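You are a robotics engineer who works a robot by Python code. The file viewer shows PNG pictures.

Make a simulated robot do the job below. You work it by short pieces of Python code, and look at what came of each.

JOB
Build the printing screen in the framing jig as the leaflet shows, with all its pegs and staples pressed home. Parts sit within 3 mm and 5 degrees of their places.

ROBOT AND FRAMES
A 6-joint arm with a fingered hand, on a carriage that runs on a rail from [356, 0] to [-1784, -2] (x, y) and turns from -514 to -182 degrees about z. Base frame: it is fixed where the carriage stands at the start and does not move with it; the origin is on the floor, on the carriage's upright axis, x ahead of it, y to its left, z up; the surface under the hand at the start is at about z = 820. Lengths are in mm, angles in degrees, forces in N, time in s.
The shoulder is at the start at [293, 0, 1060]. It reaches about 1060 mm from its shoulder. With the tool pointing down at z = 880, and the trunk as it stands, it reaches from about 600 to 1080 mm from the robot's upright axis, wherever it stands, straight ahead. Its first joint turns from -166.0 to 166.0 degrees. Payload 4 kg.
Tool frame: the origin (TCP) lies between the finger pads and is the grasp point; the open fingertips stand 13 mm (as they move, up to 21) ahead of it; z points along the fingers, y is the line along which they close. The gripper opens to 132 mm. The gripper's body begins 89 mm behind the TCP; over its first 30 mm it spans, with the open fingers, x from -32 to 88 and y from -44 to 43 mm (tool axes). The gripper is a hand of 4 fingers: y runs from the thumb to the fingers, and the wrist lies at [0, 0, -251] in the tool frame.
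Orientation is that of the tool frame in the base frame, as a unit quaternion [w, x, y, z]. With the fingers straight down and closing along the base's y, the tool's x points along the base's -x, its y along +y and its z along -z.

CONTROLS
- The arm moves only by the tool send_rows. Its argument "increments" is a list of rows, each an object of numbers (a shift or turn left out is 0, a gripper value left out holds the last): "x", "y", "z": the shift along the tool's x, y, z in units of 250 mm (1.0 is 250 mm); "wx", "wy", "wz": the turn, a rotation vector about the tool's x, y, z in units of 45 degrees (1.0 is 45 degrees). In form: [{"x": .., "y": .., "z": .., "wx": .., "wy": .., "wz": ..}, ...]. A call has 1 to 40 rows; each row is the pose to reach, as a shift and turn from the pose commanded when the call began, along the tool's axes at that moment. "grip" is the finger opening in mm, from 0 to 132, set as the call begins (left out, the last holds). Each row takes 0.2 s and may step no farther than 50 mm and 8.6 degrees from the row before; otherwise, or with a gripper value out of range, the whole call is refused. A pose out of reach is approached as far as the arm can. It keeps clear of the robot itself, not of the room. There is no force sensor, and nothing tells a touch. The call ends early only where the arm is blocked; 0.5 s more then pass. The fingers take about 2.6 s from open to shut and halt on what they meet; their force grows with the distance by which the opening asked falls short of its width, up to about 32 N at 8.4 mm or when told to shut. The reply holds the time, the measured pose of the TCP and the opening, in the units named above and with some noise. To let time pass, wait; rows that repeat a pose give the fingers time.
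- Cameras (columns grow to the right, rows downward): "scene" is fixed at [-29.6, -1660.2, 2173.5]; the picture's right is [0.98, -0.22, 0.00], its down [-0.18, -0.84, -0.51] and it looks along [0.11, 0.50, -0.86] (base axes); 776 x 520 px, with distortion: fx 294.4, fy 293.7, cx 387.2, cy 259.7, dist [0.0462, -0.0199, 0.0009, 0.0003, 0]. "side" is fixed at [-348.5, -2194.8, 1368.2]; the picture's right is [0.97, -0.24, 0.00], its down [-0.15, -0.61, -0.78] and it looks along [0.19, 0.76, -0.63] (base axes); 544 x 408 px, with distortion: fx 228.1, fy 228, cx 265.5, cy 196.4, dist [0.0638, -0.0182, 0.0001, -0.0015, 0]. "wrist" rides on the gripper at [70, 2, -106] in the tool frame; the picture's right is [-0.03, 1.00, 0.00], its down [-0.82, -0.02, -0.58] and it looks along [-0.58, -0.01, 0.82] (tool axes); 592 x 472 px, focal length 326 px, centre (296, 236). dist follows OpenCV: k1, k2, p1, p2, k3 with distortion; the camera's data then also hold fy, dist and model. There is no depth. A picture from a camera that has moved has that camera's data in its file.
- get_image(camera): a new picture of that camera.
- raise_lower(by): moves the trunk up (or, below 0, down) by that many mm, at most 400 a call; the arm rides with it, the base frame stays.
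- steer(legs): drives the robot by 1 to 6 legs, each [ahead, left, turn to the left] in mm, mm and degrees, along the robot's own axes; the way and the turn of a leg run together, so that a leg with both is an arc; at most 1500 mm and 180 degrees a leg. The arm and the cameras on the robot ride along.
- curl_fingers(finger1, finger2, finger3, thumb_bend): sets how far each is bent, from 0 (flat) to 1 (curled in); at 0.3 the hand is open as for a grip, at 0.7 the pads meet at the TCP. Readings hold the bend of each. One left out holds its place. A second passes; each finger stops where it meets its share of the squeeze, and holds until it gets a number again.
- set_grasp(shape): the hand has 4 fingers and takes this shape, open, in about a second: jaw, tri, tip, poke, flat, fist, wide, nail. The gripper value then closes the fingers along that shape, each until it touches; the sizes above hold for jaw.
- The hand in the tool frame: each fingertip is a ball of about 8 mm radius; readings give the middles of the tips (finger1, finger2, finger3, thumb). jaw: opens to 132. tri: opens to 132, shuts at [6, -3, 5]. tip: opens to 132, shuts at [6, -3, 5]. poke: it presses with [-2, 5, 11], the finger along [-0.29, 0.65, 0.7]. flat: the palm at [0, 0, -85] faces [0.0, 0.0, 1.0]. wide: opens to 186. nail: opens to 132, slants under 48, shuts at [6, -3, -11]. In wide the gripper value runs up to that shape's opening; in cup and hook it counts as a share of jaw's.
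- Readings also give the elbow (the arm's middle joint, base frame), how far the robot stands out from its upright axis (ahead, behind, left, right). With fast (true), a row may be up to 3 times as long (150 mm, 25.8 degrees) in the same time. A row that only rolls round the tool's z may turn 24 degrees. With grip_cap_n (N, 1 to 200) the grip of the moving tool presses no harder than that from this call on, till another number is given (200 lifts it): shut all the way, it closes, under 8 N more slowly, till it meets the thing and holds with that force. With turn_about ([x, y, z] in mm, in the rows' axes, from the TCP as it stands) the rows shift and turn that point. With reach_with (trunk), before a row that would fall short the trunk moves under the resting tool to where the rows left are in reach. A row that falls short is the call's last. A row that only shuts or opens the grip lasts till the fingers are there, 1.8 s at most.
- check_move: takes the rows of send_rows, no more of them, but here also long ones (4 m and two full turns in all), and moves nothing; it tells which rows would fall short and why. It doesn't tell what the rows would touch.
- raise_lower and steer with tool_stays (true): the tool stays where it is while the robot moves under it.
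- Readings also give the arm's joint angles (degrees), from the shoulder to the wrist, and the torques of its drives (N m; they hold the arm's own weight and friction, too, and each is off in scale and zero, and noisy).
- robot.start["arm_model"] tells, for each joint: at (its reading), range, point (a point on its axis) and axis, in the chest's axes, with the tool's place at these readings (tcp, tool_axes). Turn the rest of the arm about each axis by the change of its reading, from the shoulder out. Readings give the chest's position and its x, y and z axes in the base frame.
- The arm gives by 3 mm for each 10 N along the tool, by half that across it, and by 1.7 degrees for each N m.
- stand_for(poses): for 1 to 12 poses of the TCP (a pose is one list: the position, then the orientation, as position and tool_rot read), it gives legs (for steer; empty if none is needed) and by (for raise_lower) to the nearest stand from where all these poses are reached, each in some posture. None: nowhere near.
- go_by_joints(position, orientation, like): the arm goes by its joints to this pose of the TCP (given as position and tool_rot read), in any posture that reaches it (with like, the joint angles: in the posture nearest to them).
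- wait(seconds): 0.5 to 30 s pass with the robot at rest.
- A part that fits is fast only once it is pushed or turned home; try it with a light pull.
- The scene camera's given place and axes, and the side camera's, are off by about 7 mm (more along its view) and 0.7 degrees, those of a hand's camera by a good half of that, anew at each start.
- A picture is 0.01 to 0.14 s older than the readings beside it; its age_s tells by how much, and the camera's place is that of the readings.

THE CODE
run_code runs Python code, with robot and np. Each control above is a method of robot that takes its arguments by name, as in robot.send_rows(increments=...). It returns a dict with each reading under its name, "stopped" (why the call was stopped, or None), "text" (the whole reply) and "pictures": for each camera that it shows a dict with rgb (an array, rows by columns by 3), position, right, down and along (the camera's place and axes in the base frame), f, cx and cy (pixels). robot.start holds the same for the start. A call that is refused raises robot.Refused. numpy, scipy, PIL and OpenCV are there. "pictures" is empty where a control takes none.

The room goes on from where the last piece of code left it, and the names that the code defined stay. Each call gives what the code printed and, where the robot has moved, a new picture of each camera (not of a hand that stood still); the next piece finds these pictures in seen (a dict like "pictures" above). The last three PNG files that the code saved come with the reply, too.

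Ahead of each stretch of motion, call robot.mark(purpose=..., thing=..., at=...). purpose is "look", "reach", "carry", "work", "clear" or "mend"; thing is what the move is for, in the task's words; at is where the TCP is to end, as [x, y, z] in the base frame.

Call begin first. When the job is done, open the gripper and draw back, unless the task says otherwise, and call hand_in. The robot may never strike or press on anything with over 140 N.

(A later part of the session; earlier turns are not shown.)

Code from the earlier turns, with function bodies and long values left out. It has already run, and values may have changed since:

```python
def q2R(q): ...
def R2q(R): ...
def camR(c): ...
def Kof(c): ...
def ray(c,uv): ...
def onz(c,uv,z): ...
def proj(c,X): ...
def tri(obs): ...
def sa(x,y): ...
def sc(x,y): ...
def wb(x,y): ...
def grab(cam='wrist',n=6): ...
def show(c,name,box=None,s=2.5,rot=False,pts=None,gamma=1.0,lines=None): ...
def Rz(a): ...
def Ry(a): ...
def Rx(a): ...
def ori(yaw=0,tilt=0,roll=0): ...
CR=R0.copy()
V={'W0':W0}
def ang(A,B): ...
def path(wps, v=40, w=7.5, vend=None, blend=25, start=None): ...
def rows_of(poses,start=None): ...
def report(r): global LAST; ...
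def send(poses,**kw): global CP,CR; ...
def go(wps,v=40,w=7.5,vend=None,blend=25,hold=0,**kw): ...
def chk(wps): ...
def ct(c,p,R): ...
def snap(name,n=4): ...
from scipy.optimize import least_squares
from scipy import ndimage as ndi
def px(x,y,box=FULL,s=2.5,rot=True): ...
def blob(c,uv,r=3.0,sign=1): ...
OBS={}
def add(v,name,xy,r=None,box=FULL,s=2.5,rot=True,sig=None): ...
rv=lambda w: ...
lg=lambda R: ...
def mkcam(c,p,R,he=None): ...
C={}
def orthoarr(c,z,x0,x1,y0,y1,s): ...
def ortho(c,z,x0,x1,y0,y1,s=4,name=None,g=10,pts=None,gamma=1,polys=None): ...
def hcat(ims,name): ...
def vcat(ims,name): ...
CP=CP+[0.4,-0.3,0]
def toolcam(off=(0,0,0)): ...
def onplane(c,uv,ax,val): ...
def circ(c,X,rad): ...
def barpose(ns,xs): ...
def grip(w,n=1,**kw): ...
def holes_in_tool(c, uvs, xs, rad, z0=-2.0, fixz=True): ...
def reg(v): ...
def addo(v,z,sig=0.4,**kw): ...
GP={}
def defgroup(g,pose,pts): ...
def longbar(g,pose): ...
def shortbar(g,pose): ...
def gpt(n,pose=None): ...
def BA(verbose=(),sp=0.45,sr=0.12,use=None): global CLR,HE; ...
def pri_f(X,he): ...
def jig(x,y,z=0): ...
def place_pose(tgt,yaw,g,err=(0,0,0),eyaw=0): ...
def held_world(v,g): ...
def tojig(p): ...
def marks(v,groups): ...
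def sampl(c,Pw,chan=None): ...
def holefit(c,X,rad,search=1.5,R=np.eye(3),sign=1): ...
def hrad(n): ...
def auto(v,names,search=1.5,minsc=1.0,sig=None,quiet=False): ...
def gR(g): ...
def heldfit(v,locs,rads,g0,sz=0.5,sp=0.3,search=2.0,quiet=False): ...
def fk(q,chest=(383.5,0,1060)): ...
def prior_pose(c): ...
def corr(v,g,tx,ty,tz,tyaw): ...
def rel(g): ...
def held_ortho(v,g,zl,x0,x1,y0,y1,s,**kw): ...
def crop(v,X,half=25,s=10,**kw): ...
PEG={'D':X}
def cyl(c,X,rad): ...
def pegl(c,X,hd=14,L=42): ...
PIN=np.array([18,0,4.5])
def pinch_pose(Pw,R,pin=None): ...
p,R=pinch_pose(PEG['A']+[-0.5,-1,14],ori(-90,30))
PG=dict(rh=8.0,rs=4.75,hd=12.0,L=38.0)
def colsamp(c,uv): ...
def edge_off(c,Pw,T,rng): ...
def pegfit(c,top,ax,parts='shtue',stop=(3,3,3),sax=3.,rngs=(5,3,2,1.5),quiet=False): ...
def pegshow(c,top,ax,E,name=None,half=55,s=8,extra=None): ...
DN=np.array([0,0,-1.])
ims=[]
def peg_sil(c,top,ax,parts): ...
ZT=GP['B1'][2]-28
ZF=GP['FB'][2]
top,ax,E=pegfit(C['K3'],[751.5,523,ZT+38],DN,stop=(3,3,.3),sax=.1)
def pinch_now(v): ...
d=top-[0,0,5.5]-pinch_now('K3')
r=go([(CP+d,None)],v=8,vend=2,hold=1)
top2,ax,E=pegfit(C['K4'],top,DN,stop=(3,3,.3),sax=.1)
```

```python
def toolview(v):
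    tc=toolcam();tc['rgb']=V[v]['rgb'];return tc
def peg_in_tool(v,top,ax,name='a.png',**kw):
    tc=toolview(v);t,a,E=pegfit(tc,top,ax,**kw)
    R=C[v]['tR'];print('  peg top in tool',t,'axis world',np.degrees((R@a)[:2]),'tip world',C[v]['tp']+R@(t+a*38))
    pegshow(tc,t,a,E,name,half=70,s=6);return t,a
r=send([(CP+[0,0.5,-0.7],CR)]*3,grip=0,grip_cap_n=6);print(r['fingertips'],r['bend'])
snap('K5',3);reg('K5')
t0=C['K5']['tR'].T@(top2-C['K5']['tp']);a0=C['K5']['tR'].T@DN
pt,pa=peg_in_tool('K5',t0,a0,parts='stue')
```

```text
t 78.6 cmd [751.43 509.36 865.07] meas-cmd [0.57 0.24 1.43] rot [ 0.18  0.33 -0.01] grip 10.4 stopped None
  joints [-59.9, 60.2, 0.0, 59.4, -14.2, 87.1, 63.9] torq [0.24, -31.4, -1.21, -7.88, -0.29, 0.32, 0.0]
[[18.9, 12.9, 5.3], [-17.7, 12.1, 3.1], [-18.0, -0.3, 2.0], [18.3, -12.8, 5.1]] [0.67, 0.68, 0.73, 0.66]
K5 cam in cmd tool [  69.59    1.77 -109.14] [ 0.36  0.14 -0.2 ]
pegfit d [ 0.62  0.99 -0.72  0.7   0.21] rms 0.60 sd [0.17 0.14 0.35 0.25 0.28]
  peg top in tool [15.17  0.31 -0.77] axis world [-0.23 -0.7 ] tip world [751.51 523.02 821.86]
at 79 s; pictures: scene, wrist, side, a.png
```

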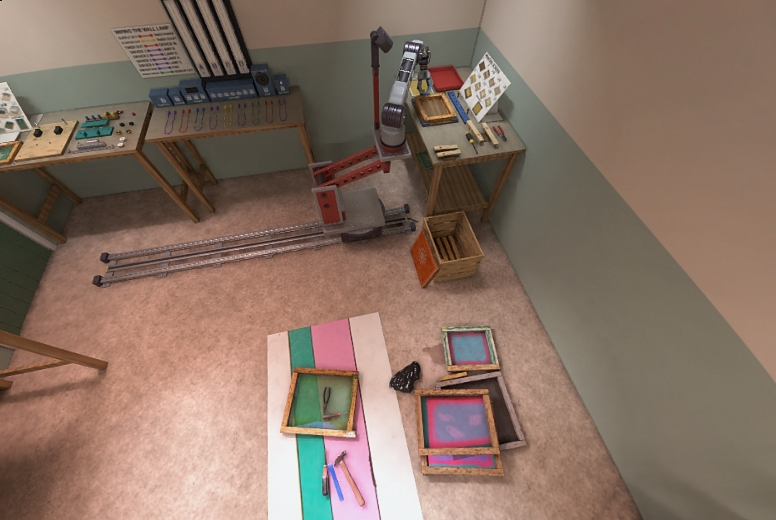

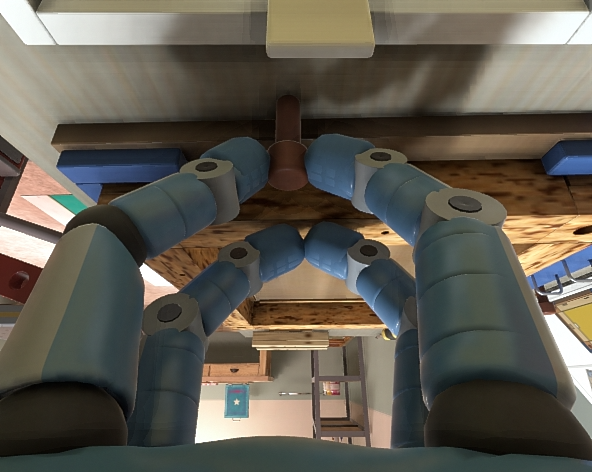

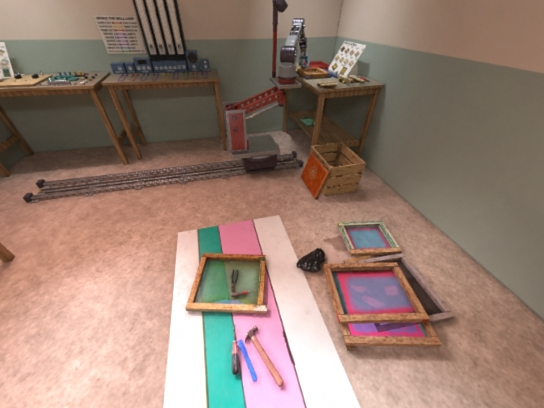

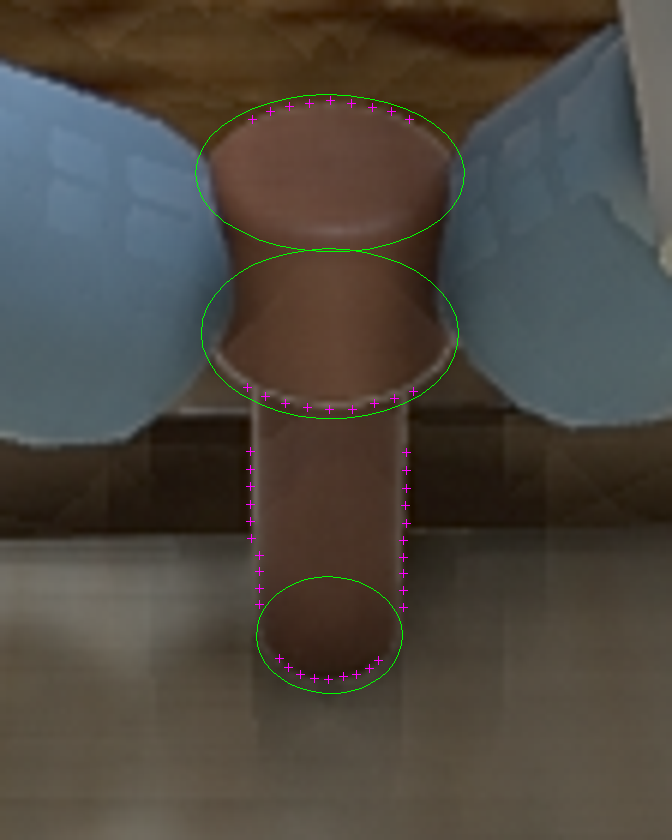

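```python
robot.mark(purpose='carry',thing='first peg',at=(gpt('LBF')+[0,-13,18]).tolist())
def upright(R,a): 
    w=np.cross(R@a,DN); return rv(np.degrees(w))@R
def tip_pose(tipw,R,t,a,L=38): return np.array(tipw,float)-R@(t+a*L),R
Rn=upright(CR,pa)
p,R=tip_pose(gpt('LBF')+[0,0,11],Rn,pt,pa)
r=go([(CP+[0,0,56],None),(p+[0,0,6],R),(p,R)],v=25,blend=10,vend=3,hold=1,grip=0,grip_cap_n=20);print(r['fingertips'])
snap('K6');reg('K6')
pt,pa=peg_in_tool('K6',pt,pa,parts='stue')
show(V['K6'],'b.png',rot=True,pts=marks('K6',['NB','LB','FB','RB','jig']))
```

```text
t 80.6 cmd [679.57 468.36 917.59] meas-cmd [ 0.03  1.94 -0.29] rot [-0.16  0.01  0.04] grip 9.5 stopped None
  joints [-63.5, 46.1, 0.0, 79.7, -12.6, 81.1, 68.4] torq [0.44, -27.82, -1.48, -7.97, -0.34, 0.56, -0.05]
[[18.9, 12.9, 5.3], [-18.3, 11.3, 2.2], [-17.7, -0.5, 2.5], [18.3, -12.8, 5.1]]
K6 cam in cmd tool [  71.96    0.46 -107.36] [ 0.13 -0.2  -0.07]
pegfit d [-0.75 -0.21  2.08 -1.2  -0.31] rms 0.97 sd [0.18 0.17 0.38 0.27 0.33]
  peg top in tool [14.41  0.1   1.3 ] axis world [0.26 1.06] tip world [679.1  482.52 871.35]
at 81 s; pictures: scene, wrist, side, a.png, b.png
```

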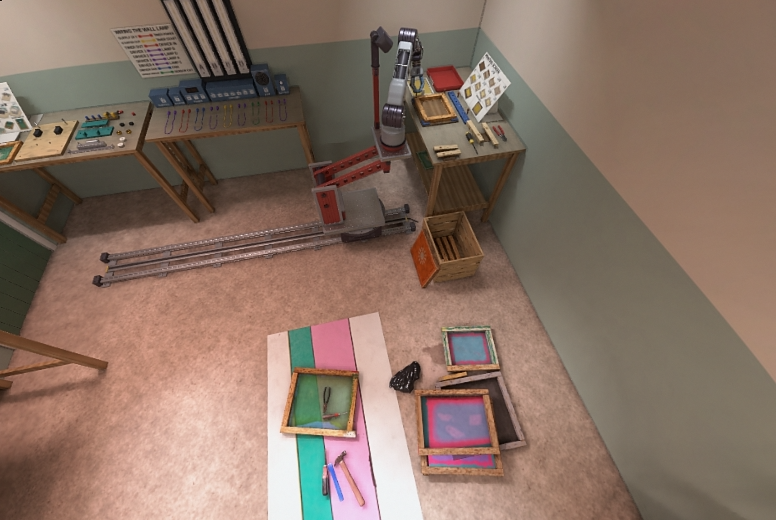

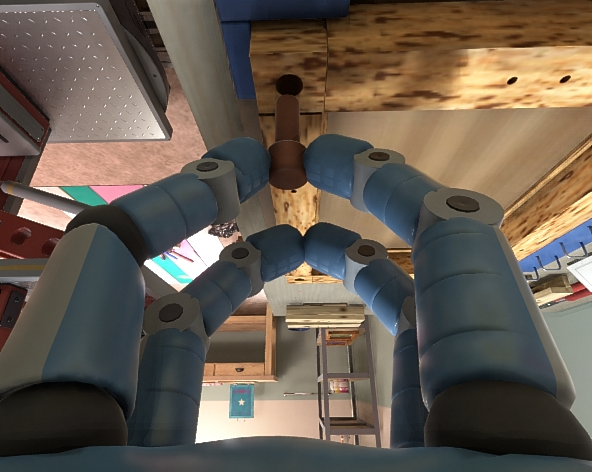

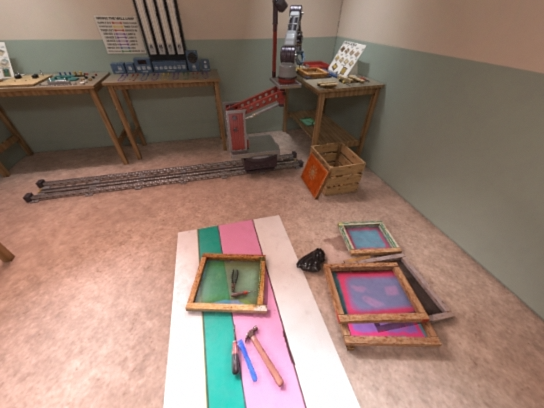

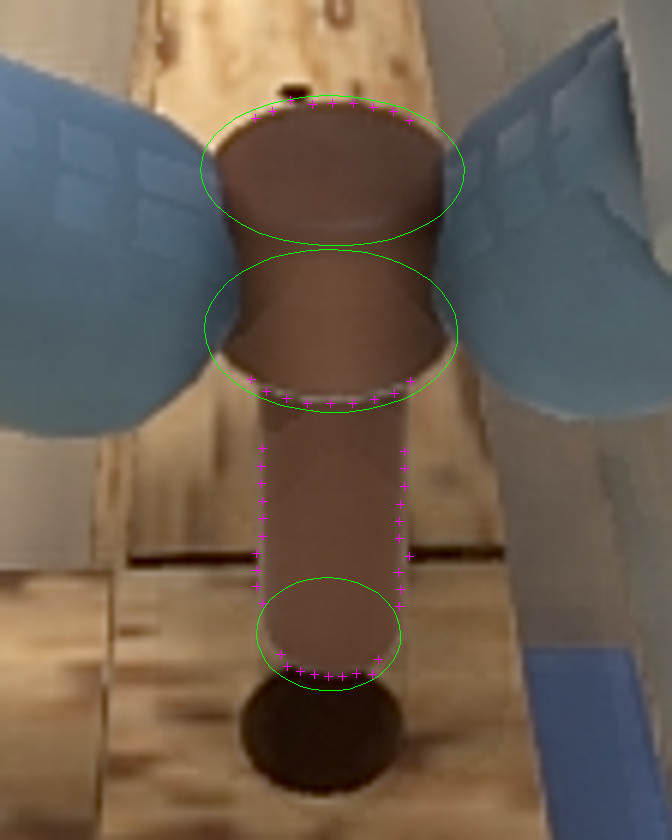

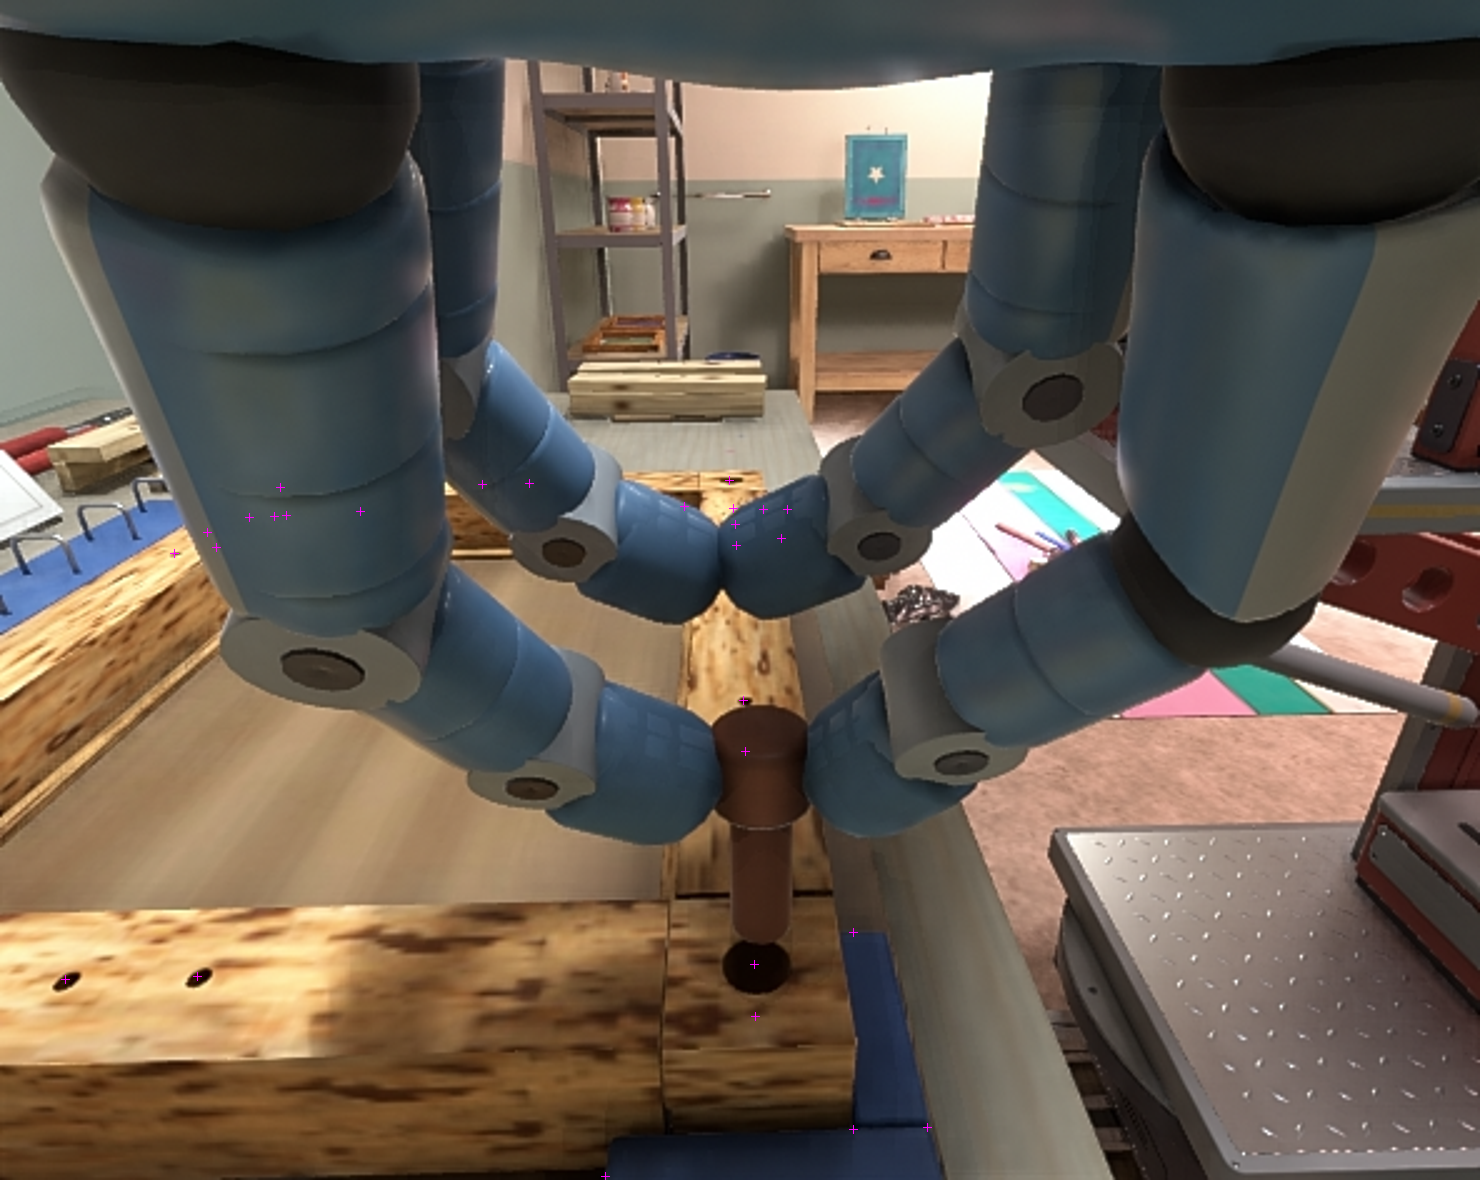

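```python
def hrad(n):
    if n[0]=='H' or n[-1] in 'NF': return 5.45
    if n[0]=='S' or n[:2] in('L1','L2'): return 2.45
    return 1.8
def recent(n=8): 
    base=['W0','A','B','C1','C2','D1','D2','D4','E1','F1','F4','G1','H1','H7','I1','J1','J4','K1','K2','K3']
    return set(base+list(V)[-n:])
auto('K6',['LBF','LBa','LBb'],minsc=2.2,search=2)
OBS[('K6','NLs')]=(px(929,1127),.6)
BA(['K6'],sp=.5,sr=.07,use=recent())
pt,pa=peg_in_tool('K6',np.array([14.9,0.2,-0.3]),a0,parts='stue',stop=(.3,1,.3),sax=2)
def tipw(v,t,a,L=38): return C[v]['tp']+C[v]['tR']@(t+a*L)
print('tip - hole',tipw('K6',pt,pa)-gpt('LBF'),'lower hole',gpt('NBN')-gpt('LBF'))
tg=gpt('LBF')+0.25*(gpt('NBN')-gpt('LBF'))*[1,1,0]
d=tg+[0,0,2]-tipw('K6',pt,pa);print(d)
r=go([(CP+d,None)],v=4,vend=2,hold=1)
snap('K7');reg('K7')
auto('K7',['LBa','LBb'],minsc=2.2,search=2)
ortho(C['K7'],GP['LB'][2],660,700,460,505,16,'b.png',gamma=.6,pts=[gpt('LBF')],polys=[gpt('LBF')+5.5*np.c_[np.cos(np.linspace(0,6.3,40)),np.sin(np.linspace(0,6.3,40)),np.zeros(40)]])
```

```text
LBF [-0.15  0.35] 2.6
   LBa [-0.55  0.35] 5.5
   LBb [-0.45  0.4 ] 5.6
HE delta [-3.37  2.07 -0.97  0.01 -0.29 -0.08] sd [0.23 0.21 0.65 0.04 0.04 0.06] clr 1.36 rms 0.16
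  K6 [ 0.17  0.06  0.21  0.   -0.02 -0.01] vs cmd [-0.55  1.58  0.15] [-0.14  0.05 -0.01]
pegfit d [0.   0.07 0.41 0.05 0.16] rms 1.01 sd [0.11 0.17 0.24 0.21 0.34]
  peg top in tool [14.9   0.27  0.11] axis world [0.02 0.51] tip world [679.29 483.23 872.36]
tip - hole [-0.59  1.17 10.63] lower hole [ -0.26  -0.83 -14.02]
[ 0.53 -1.38 -8.63]
t 81.5 cmd [680.1  466.98 908.96] meas-cmd [0.4  1.22 1.34] rot [-0.08  0.09  0.02] grip 9.5 stopped None
  joints [-63.4, 46.7, 0.0, 80.0, -12.7, 80.3, 68.4] torq [0.2, -28.04, -1.27, -8.02, -0.33, 0.45, -0.01]
K7 cam in cmd tool [  70.1     2.33 -107.97] [ 0.16 -0.17 -0.08]
   LBa [ 0.05 -0.45] 5.5
   LBb [ 0.05 -0.6 ] 5.5
at 82 s; pictures: scene, wrist, side, a.png, b.png
```

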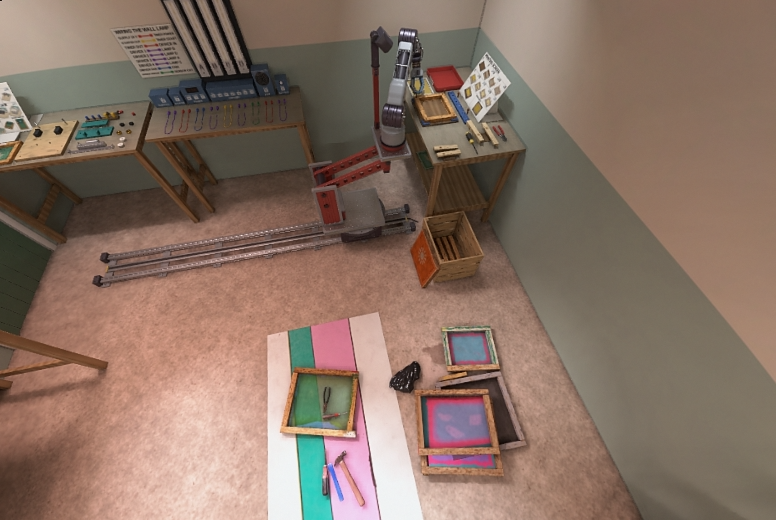

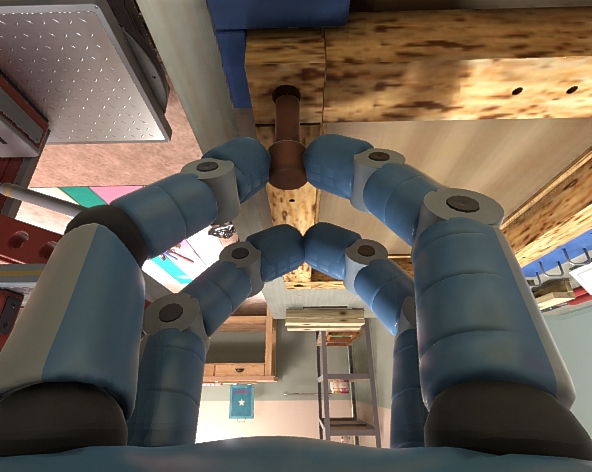

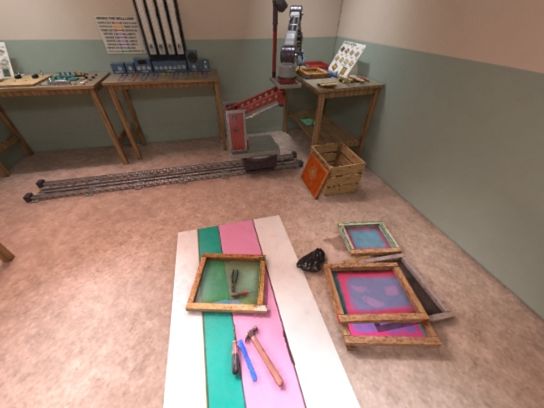

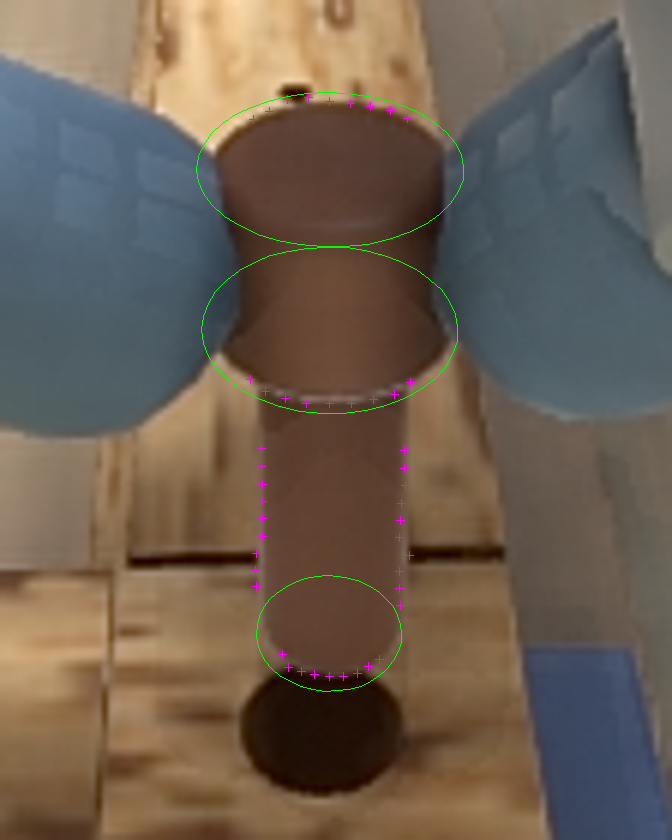

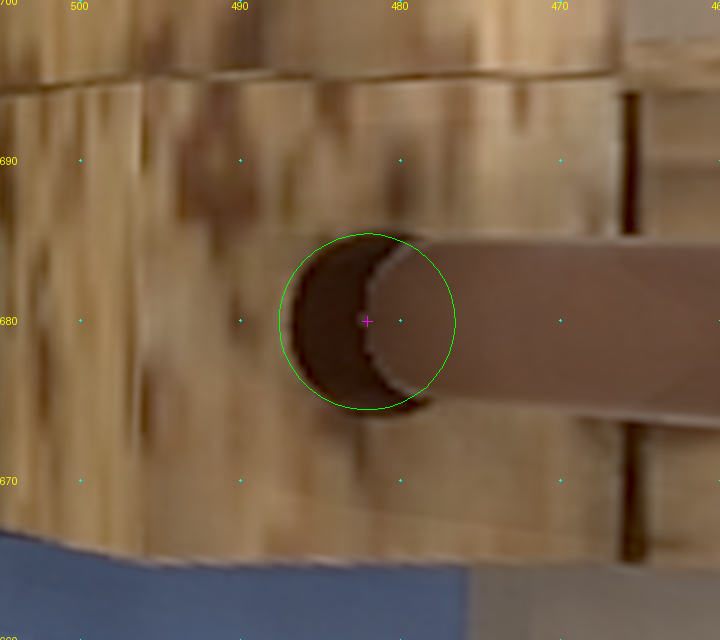

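```python
OBS[('K7','LBF')]=(proj(C['K7'],[679.6,481.35,GP['LB'][2]]),.4)
BA(['K7'],sp=.5,sr=.07,use=recent())
print('tip - hole',tipw('K7',pt,pa)-gpt('LBF'))
d=tg+[0,0,-9]-tipw('K7',pt,pa);print(d)
robot.mark(purpose='work',thing='first peg',at=(CP+[0,0,-28]).tolist())
r=go([(CP+d*[1,1,.15],None),(CP+d,None)],v=3,vend=2,blend=.5)
snap('K8',3);reg('K8')
t8,a8=peg_in_tool('K8',pt,pa,parts='Stu',stop=(.5,1,.5),sax=3)
print('tip - hole',tipw('K8',t8,a8)-gpt('LBF'))
```

```text
HE delta [-3.36  2.1  -1.15  0.01 -0.29 -0.08] sd [0.23 0.21 0.59 0.04 0.04 0.06] clr 1.36 rms 0.16
  K7 [ 0.19  0.2  -0.3   0.   -0.01 -0.02] vs cmd [0.37 1.14 0.72] [-0.13  0.12  0.02]
tip - hole [ 0.79 -0.62  2.39]
[ -0.85   0.44 -11.57]
t 82.8 cmd [679.25 467.42 897.39] meas-cmd [0.65 2.18 1.81] rot [-0.1  -0.05  0.14] grip 9.6 stopped None
  joints [-63.5, 47.4, 0.0, 80.3, -12.7, 79.2, 68.7] torq [0.18, -27.0, -1.06, -6.95, -0.24, 0.28, 0.05]
K8 cam in cmd tool [  69.52    1.18 -109.55] [ 0.04 -0.01 -0.11]
pegfit d [-0.39 -0.08  0.71  1.58 -0.24] rms 0.88 sd [0.14 0.16 0.38 1.33 0.42]
  peg top in tool [14.51  0.19  0.82] axis world [ 0.23 -0.97] tip world [679.46 480.5  853.82]
tip - hole [-0.41 -1.52 -8.09]
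at 83 s; pictures: scene, wrist, side, a.png
```

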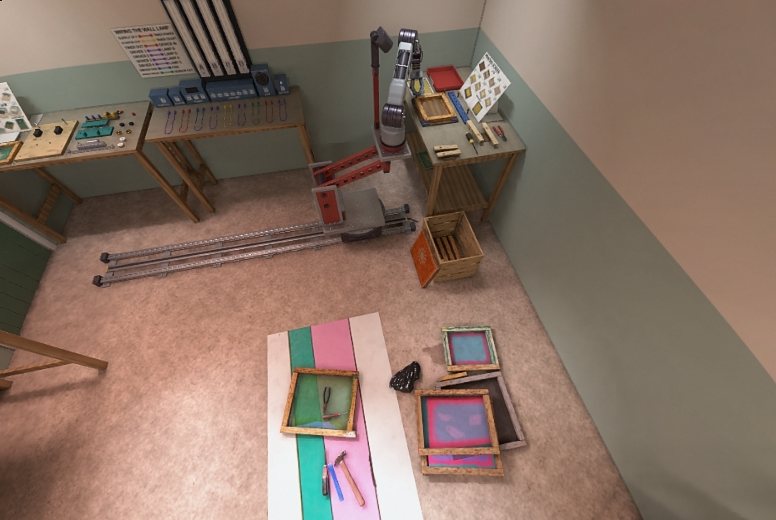

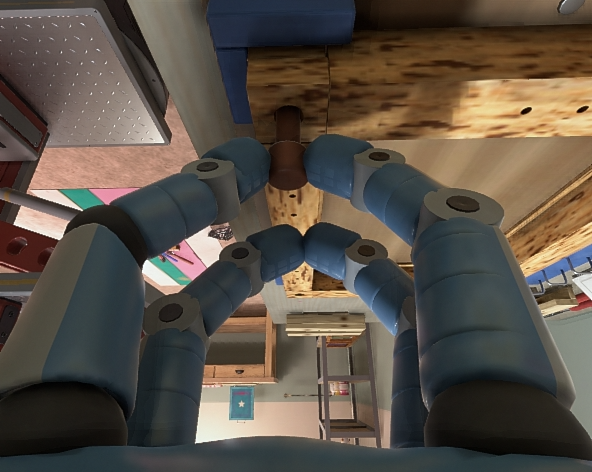

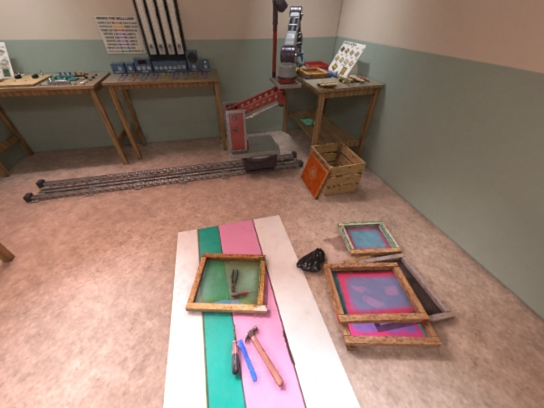

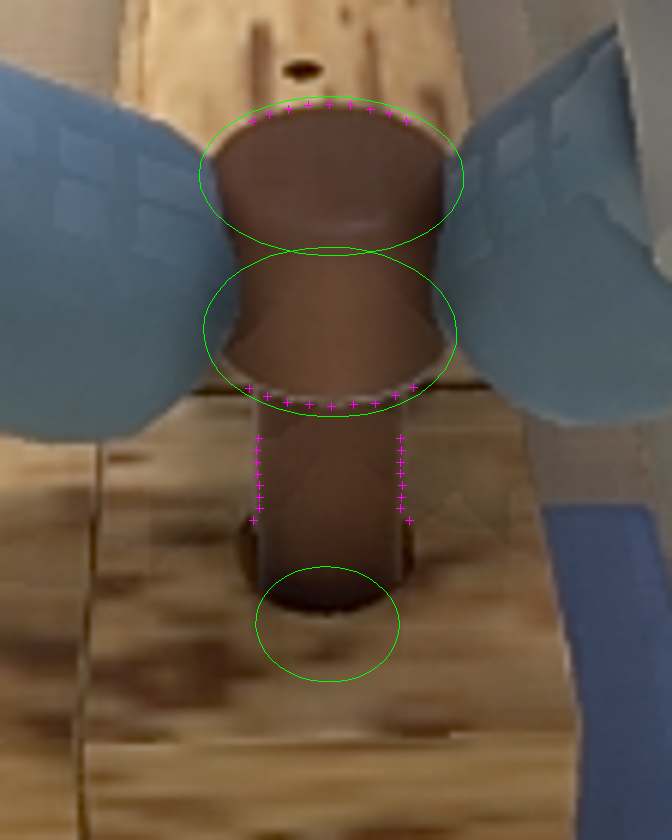

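```python
r=go([(CP+[0,-0.5,-11],None)],v=3,vend=2)
snap('K9',3);reg('K9')
t8,a8=peg_in_tool('K9',pt,pa,parts='tu',stop=(.5,1,.5),sax=1)
print('tip - hole',tipw('K9',t8,a8)-gpt('LBF'))
```

```text
t 84.0 cmd [679.25 466.92 886.39] meas-cmd [0.35 1.88 3.81] rot [ 0.06 -0.05  0.14] grip 10.1 stopped None
  joints [-63.5, 48.0, 0.0, 80.6, -12.7, 78.2, 68.9] torq [0.2, -24.72, -1.29, -5.37, -0.09, -0.06, 0.01]
K9 cam in cmd tool [  69.27    0.97 -112.05] [ 0.04  0.08 -0.11]
pegfit d [-1.05  0.04 -0.52  0.55  0.04] rms 0.48 sd [0.15 0.17 0.37 0.84 0.92]
  peg top in tool [13.86  0.31 -0.41] axis world [-0.03  0.18] tip world [679.15 481.28 846.3 ]
tip - hole [ -0.72  -0.75 -15.61]
at 84 s; pictures: scene, wrist, side, a.png
```

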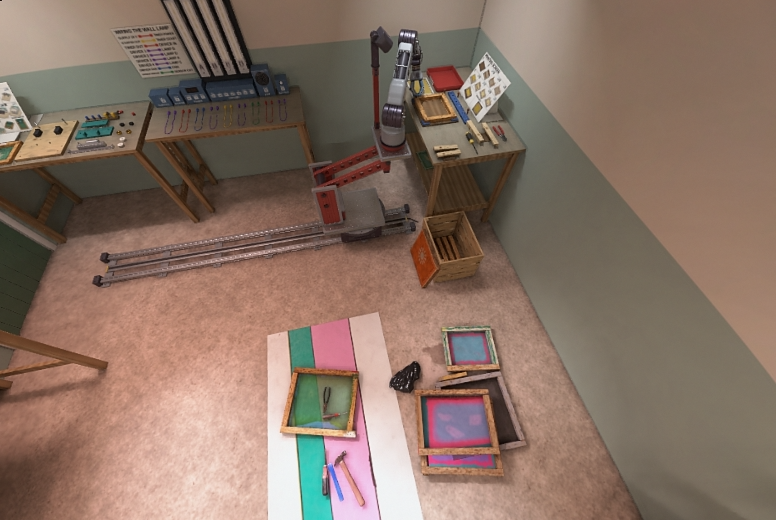

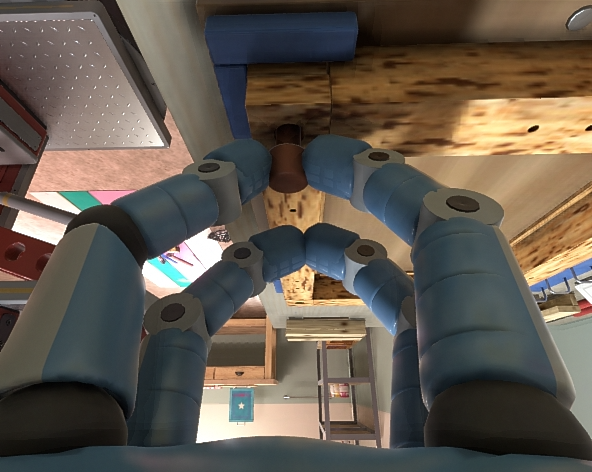

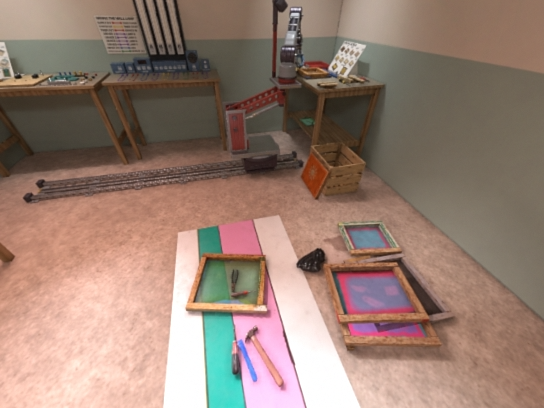

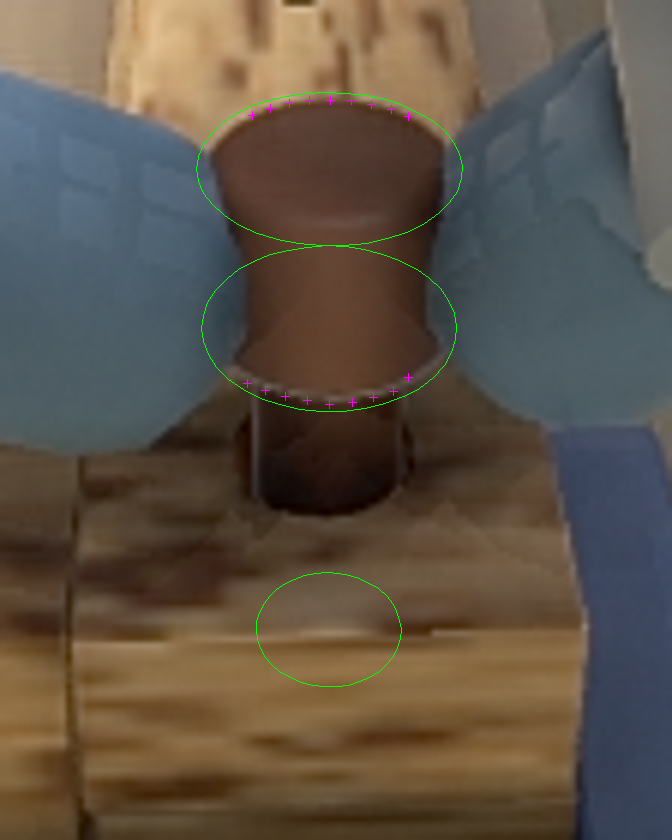

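```python
r=go([(CP+[0,0,-6],None)],v=2,vend=2,grip=0,grip_cap_n=200)
snap('K10',3);reg('K10')
t8,a8=peg_in_tool('K10',t8,pa,parts='tu',stop=(1,1,1),sax=1)
print('tip - hole',tipw('K10',t8,a8)-gpt('LBF'))
```

```text
t 84.8 cmd [679.25 466.92 880.39] meas-cmd [0.85 2.18 6.41] rot [ 0.57 -0.05  0.13] grip 10.5 stopped None
  joints [-63.4, 48.2, 0.0, 80.8, -12.6, 77.5, 68.8] torq [0.91, -19.14, -1.24, -4.32, -0.22, -1.21, 0.05]
K10 cam in cmd tool [  68.39    1.36 -114.65] [ 0.02  0.63 -0.1 ]
pegfit d [-0.21  0.07 -1.57  0.68  0.01] rms 0.40 sd [0.19 0.17 0.49 0.91 0.92]
  peg top in tool [13.64  0.38 -1.98] axis world [-0.02  0.52] tip world [679.63 482.57 844.  ]
tip - hole [ -0.24   0.54 -17.91]
at 85 s; pictures: scene, wrist, side, a.png
```

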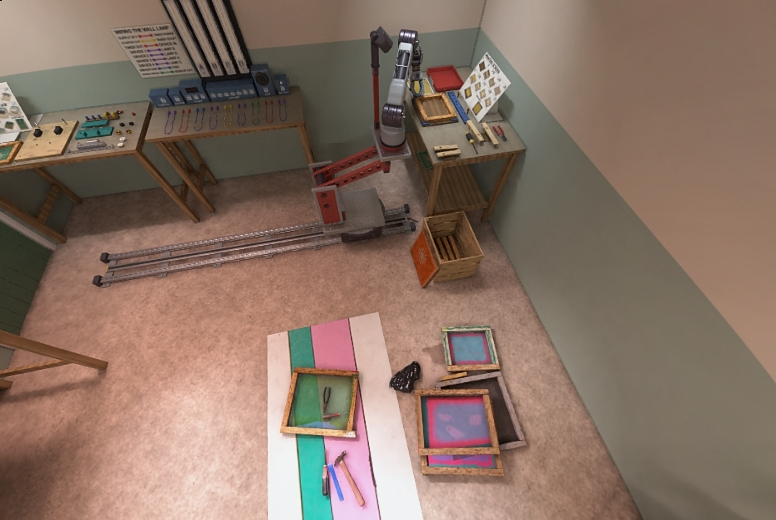

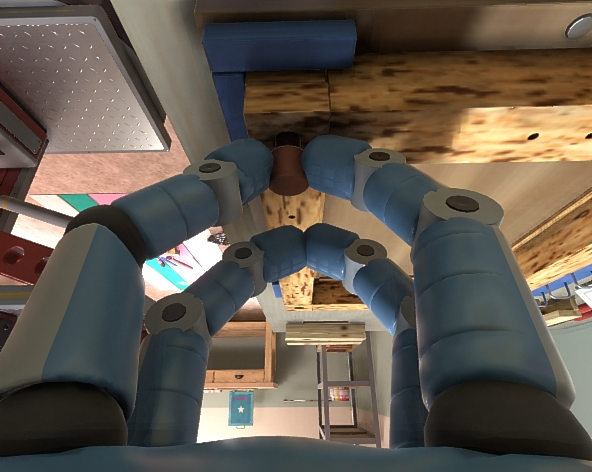

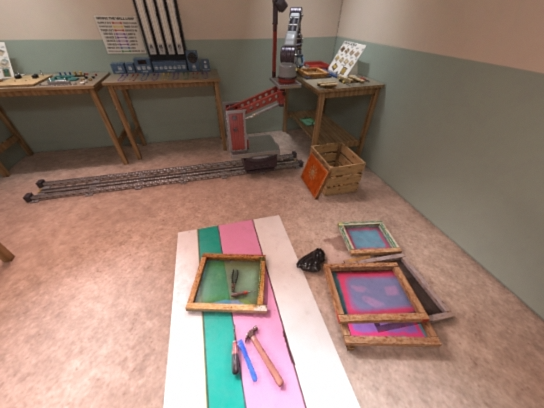

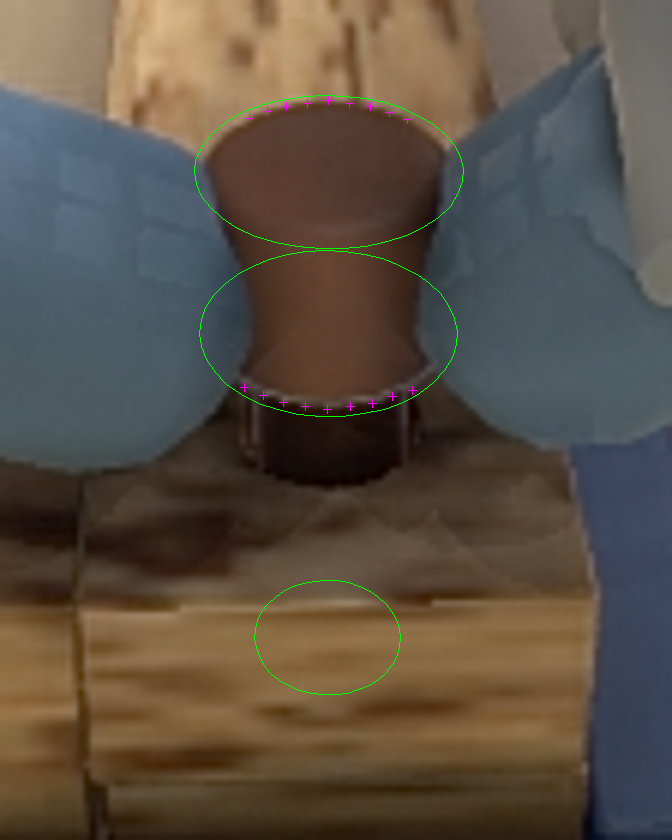

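```python
r=send([(CP+[0,0,5],CR),(CP+[0,0,6.5],CR),(CP+[0,0,10],CR),(CP+[0,0,18],CR),(CP+[0,0,24],CR)],grip=24)
r=grip(0,2)
snap('K11',3);reg('K11')
tp_,ax,E=pegfit(C['K11'],gpt('LBF')+[0,0,20],DN,parts='thu',stop=(.5,.5,3),sax=.5);print(tp_-gpt('LBF'))
show(V['K11'],'a.png',(180,40,400,280),s=5,rot=True,pts=E,lines=[circ(toolcam(),f,8) for f in r['fingertips']])
```

```text
t 86.3 cmd [679.25 466.92 904.39] meas-cmd [1.15 1.28 1.71] rot [ 0.18 -0.12  0.16] grip 23.8 stopped None
  joints [-63.4, 46.7, 0.0, 80.6, -12.6, 79.4, 68.6] torq [0.11, -28.36, -1.52, -7.95, -0.37, 0.59, -0.05]
t 88.0 cmd [679.25 466.92 904.39] meas-cmd [0.65 0.48 2.01] rot [ 0.25 -0.09 -0.02] grip 0.0 stopped None
  joints [-63.4, 46.7, 0.0, 80.6, -12.7, 79.4, 68.6] torq [-0.6, -27.08, -1.14, -6.7, 0.05, 0.4, 0.0]
  tips [[18.8, 7.2, 5.8], [-18.2, 4.6, 4.5], [-18.3, -6.4, 4.5], [17.8, -4.4, 5.3]] [0.7, 0.71, 0.7, 0.7]
K11 cam in cmd tool [  69.54    3.98 -108.08] [0.02 0.2  0.03]
pegfit d [ 0.05 -0.27  1.85  0.02  0.1 ] rms 0.57 sd [0.08 0.4  0.45 0.5  0.48]
[ 0.05 -0.27 21.85]
at 88 s; pictures: scene, wrist, side, a.png
```

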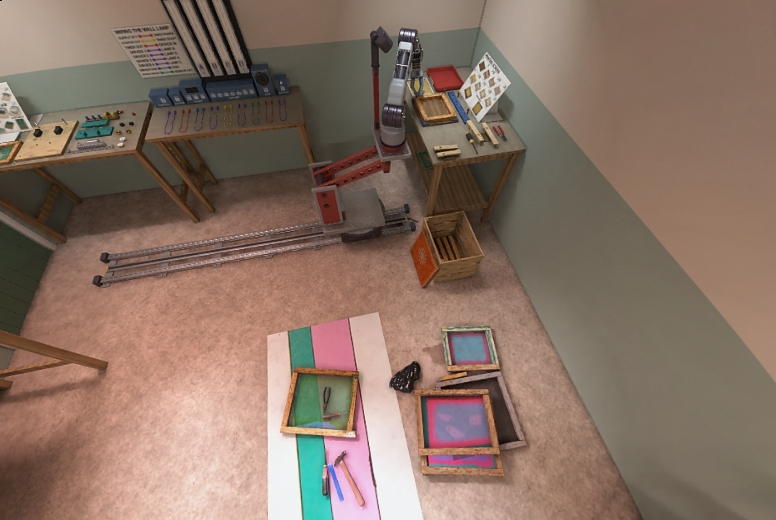

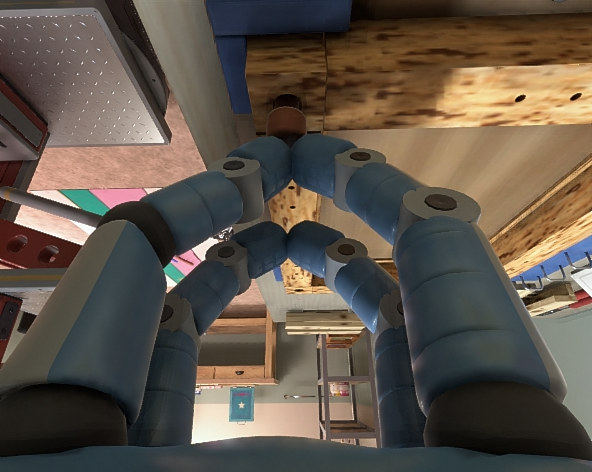

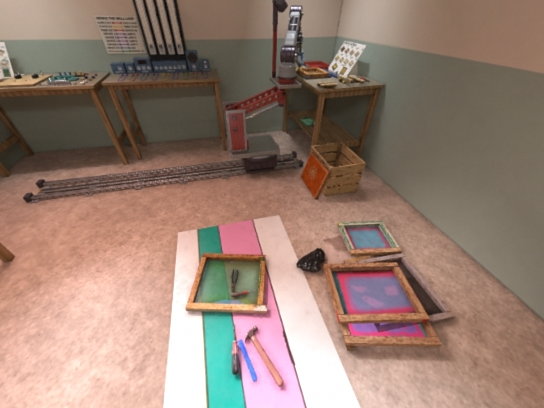

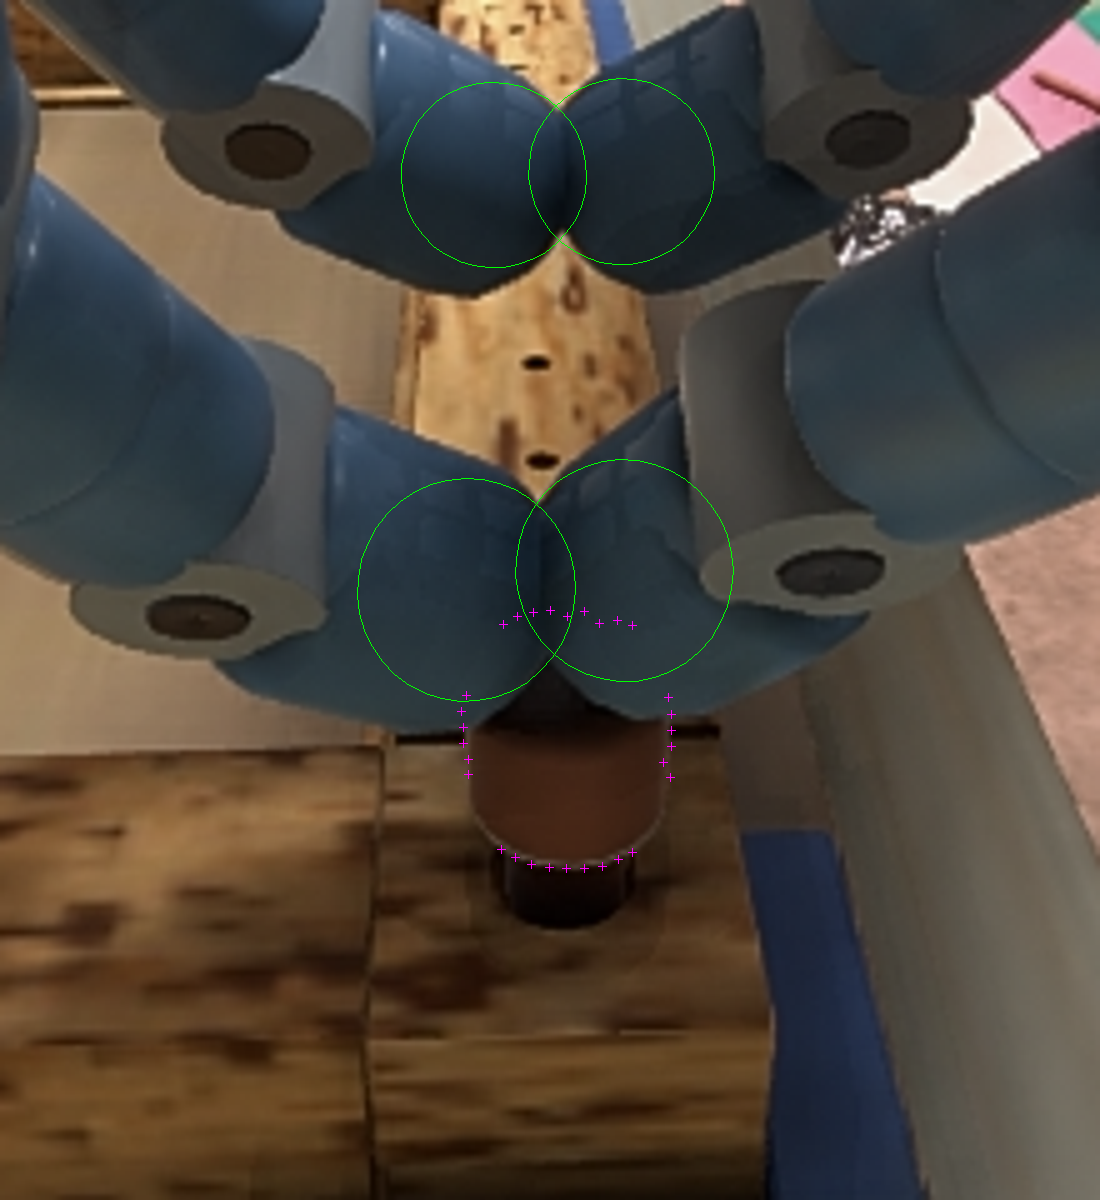

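```python
print(pinch_now('K11')-gpt('LBF'))
r=go([(CP+[-1.3,0.5,-3],None),(CP+[-1.3,0.5,-20],None)],v=4,vend=2,blend=1);print(r['fingertips'])
snap('K12',3);V['K12']['load']=1;reg('K12')
tp_,ax,E=pegfit(C['K12'],gpt('LBF')+[0,0,14],DN,parts='hu',stop=(.5,.3,3),sax=.3);print(tp_-gpt('LBF'))
show(V['K12'],'a.png',(180,40,400,280),s=5,rot=True,pts=E,gamma=.7)
```

```text
[ 0.98 -1.2  30.98]
t 89.7 cmd [677.95 467.42 884.39] meas-cmd [ 3.35  2.38 12.21] rot [ 0.72 -0.44 -0.1 ] grip 0.0 stopped None
  joints [-63.4, 47.4, 0.0, 80.7, -12.8, 78.0, 69.1] torq [-2.64, -13.73, -1.23, -1.93, 1.9, -2.28, -0.09]
[[17.5, 6.2, 5.5], [-17.3, 3.7, 3.7], [-17.6, -6.7, 4.1], [17.9, -3.7, 4.4]]
K12 cam in cmd tool [  65.41    3.85 -119.18] [-0.26  0.69  0.28]
pegfit d [-0.92 -0.05 -0.93  0.01  0.02] rms 0.93 sd [0.1  0.29 0.33 0.3  0.3 ]
[-0.92 -0.05 13.07]
at 90 s; pictures: scene, wrist, side, a.png
```

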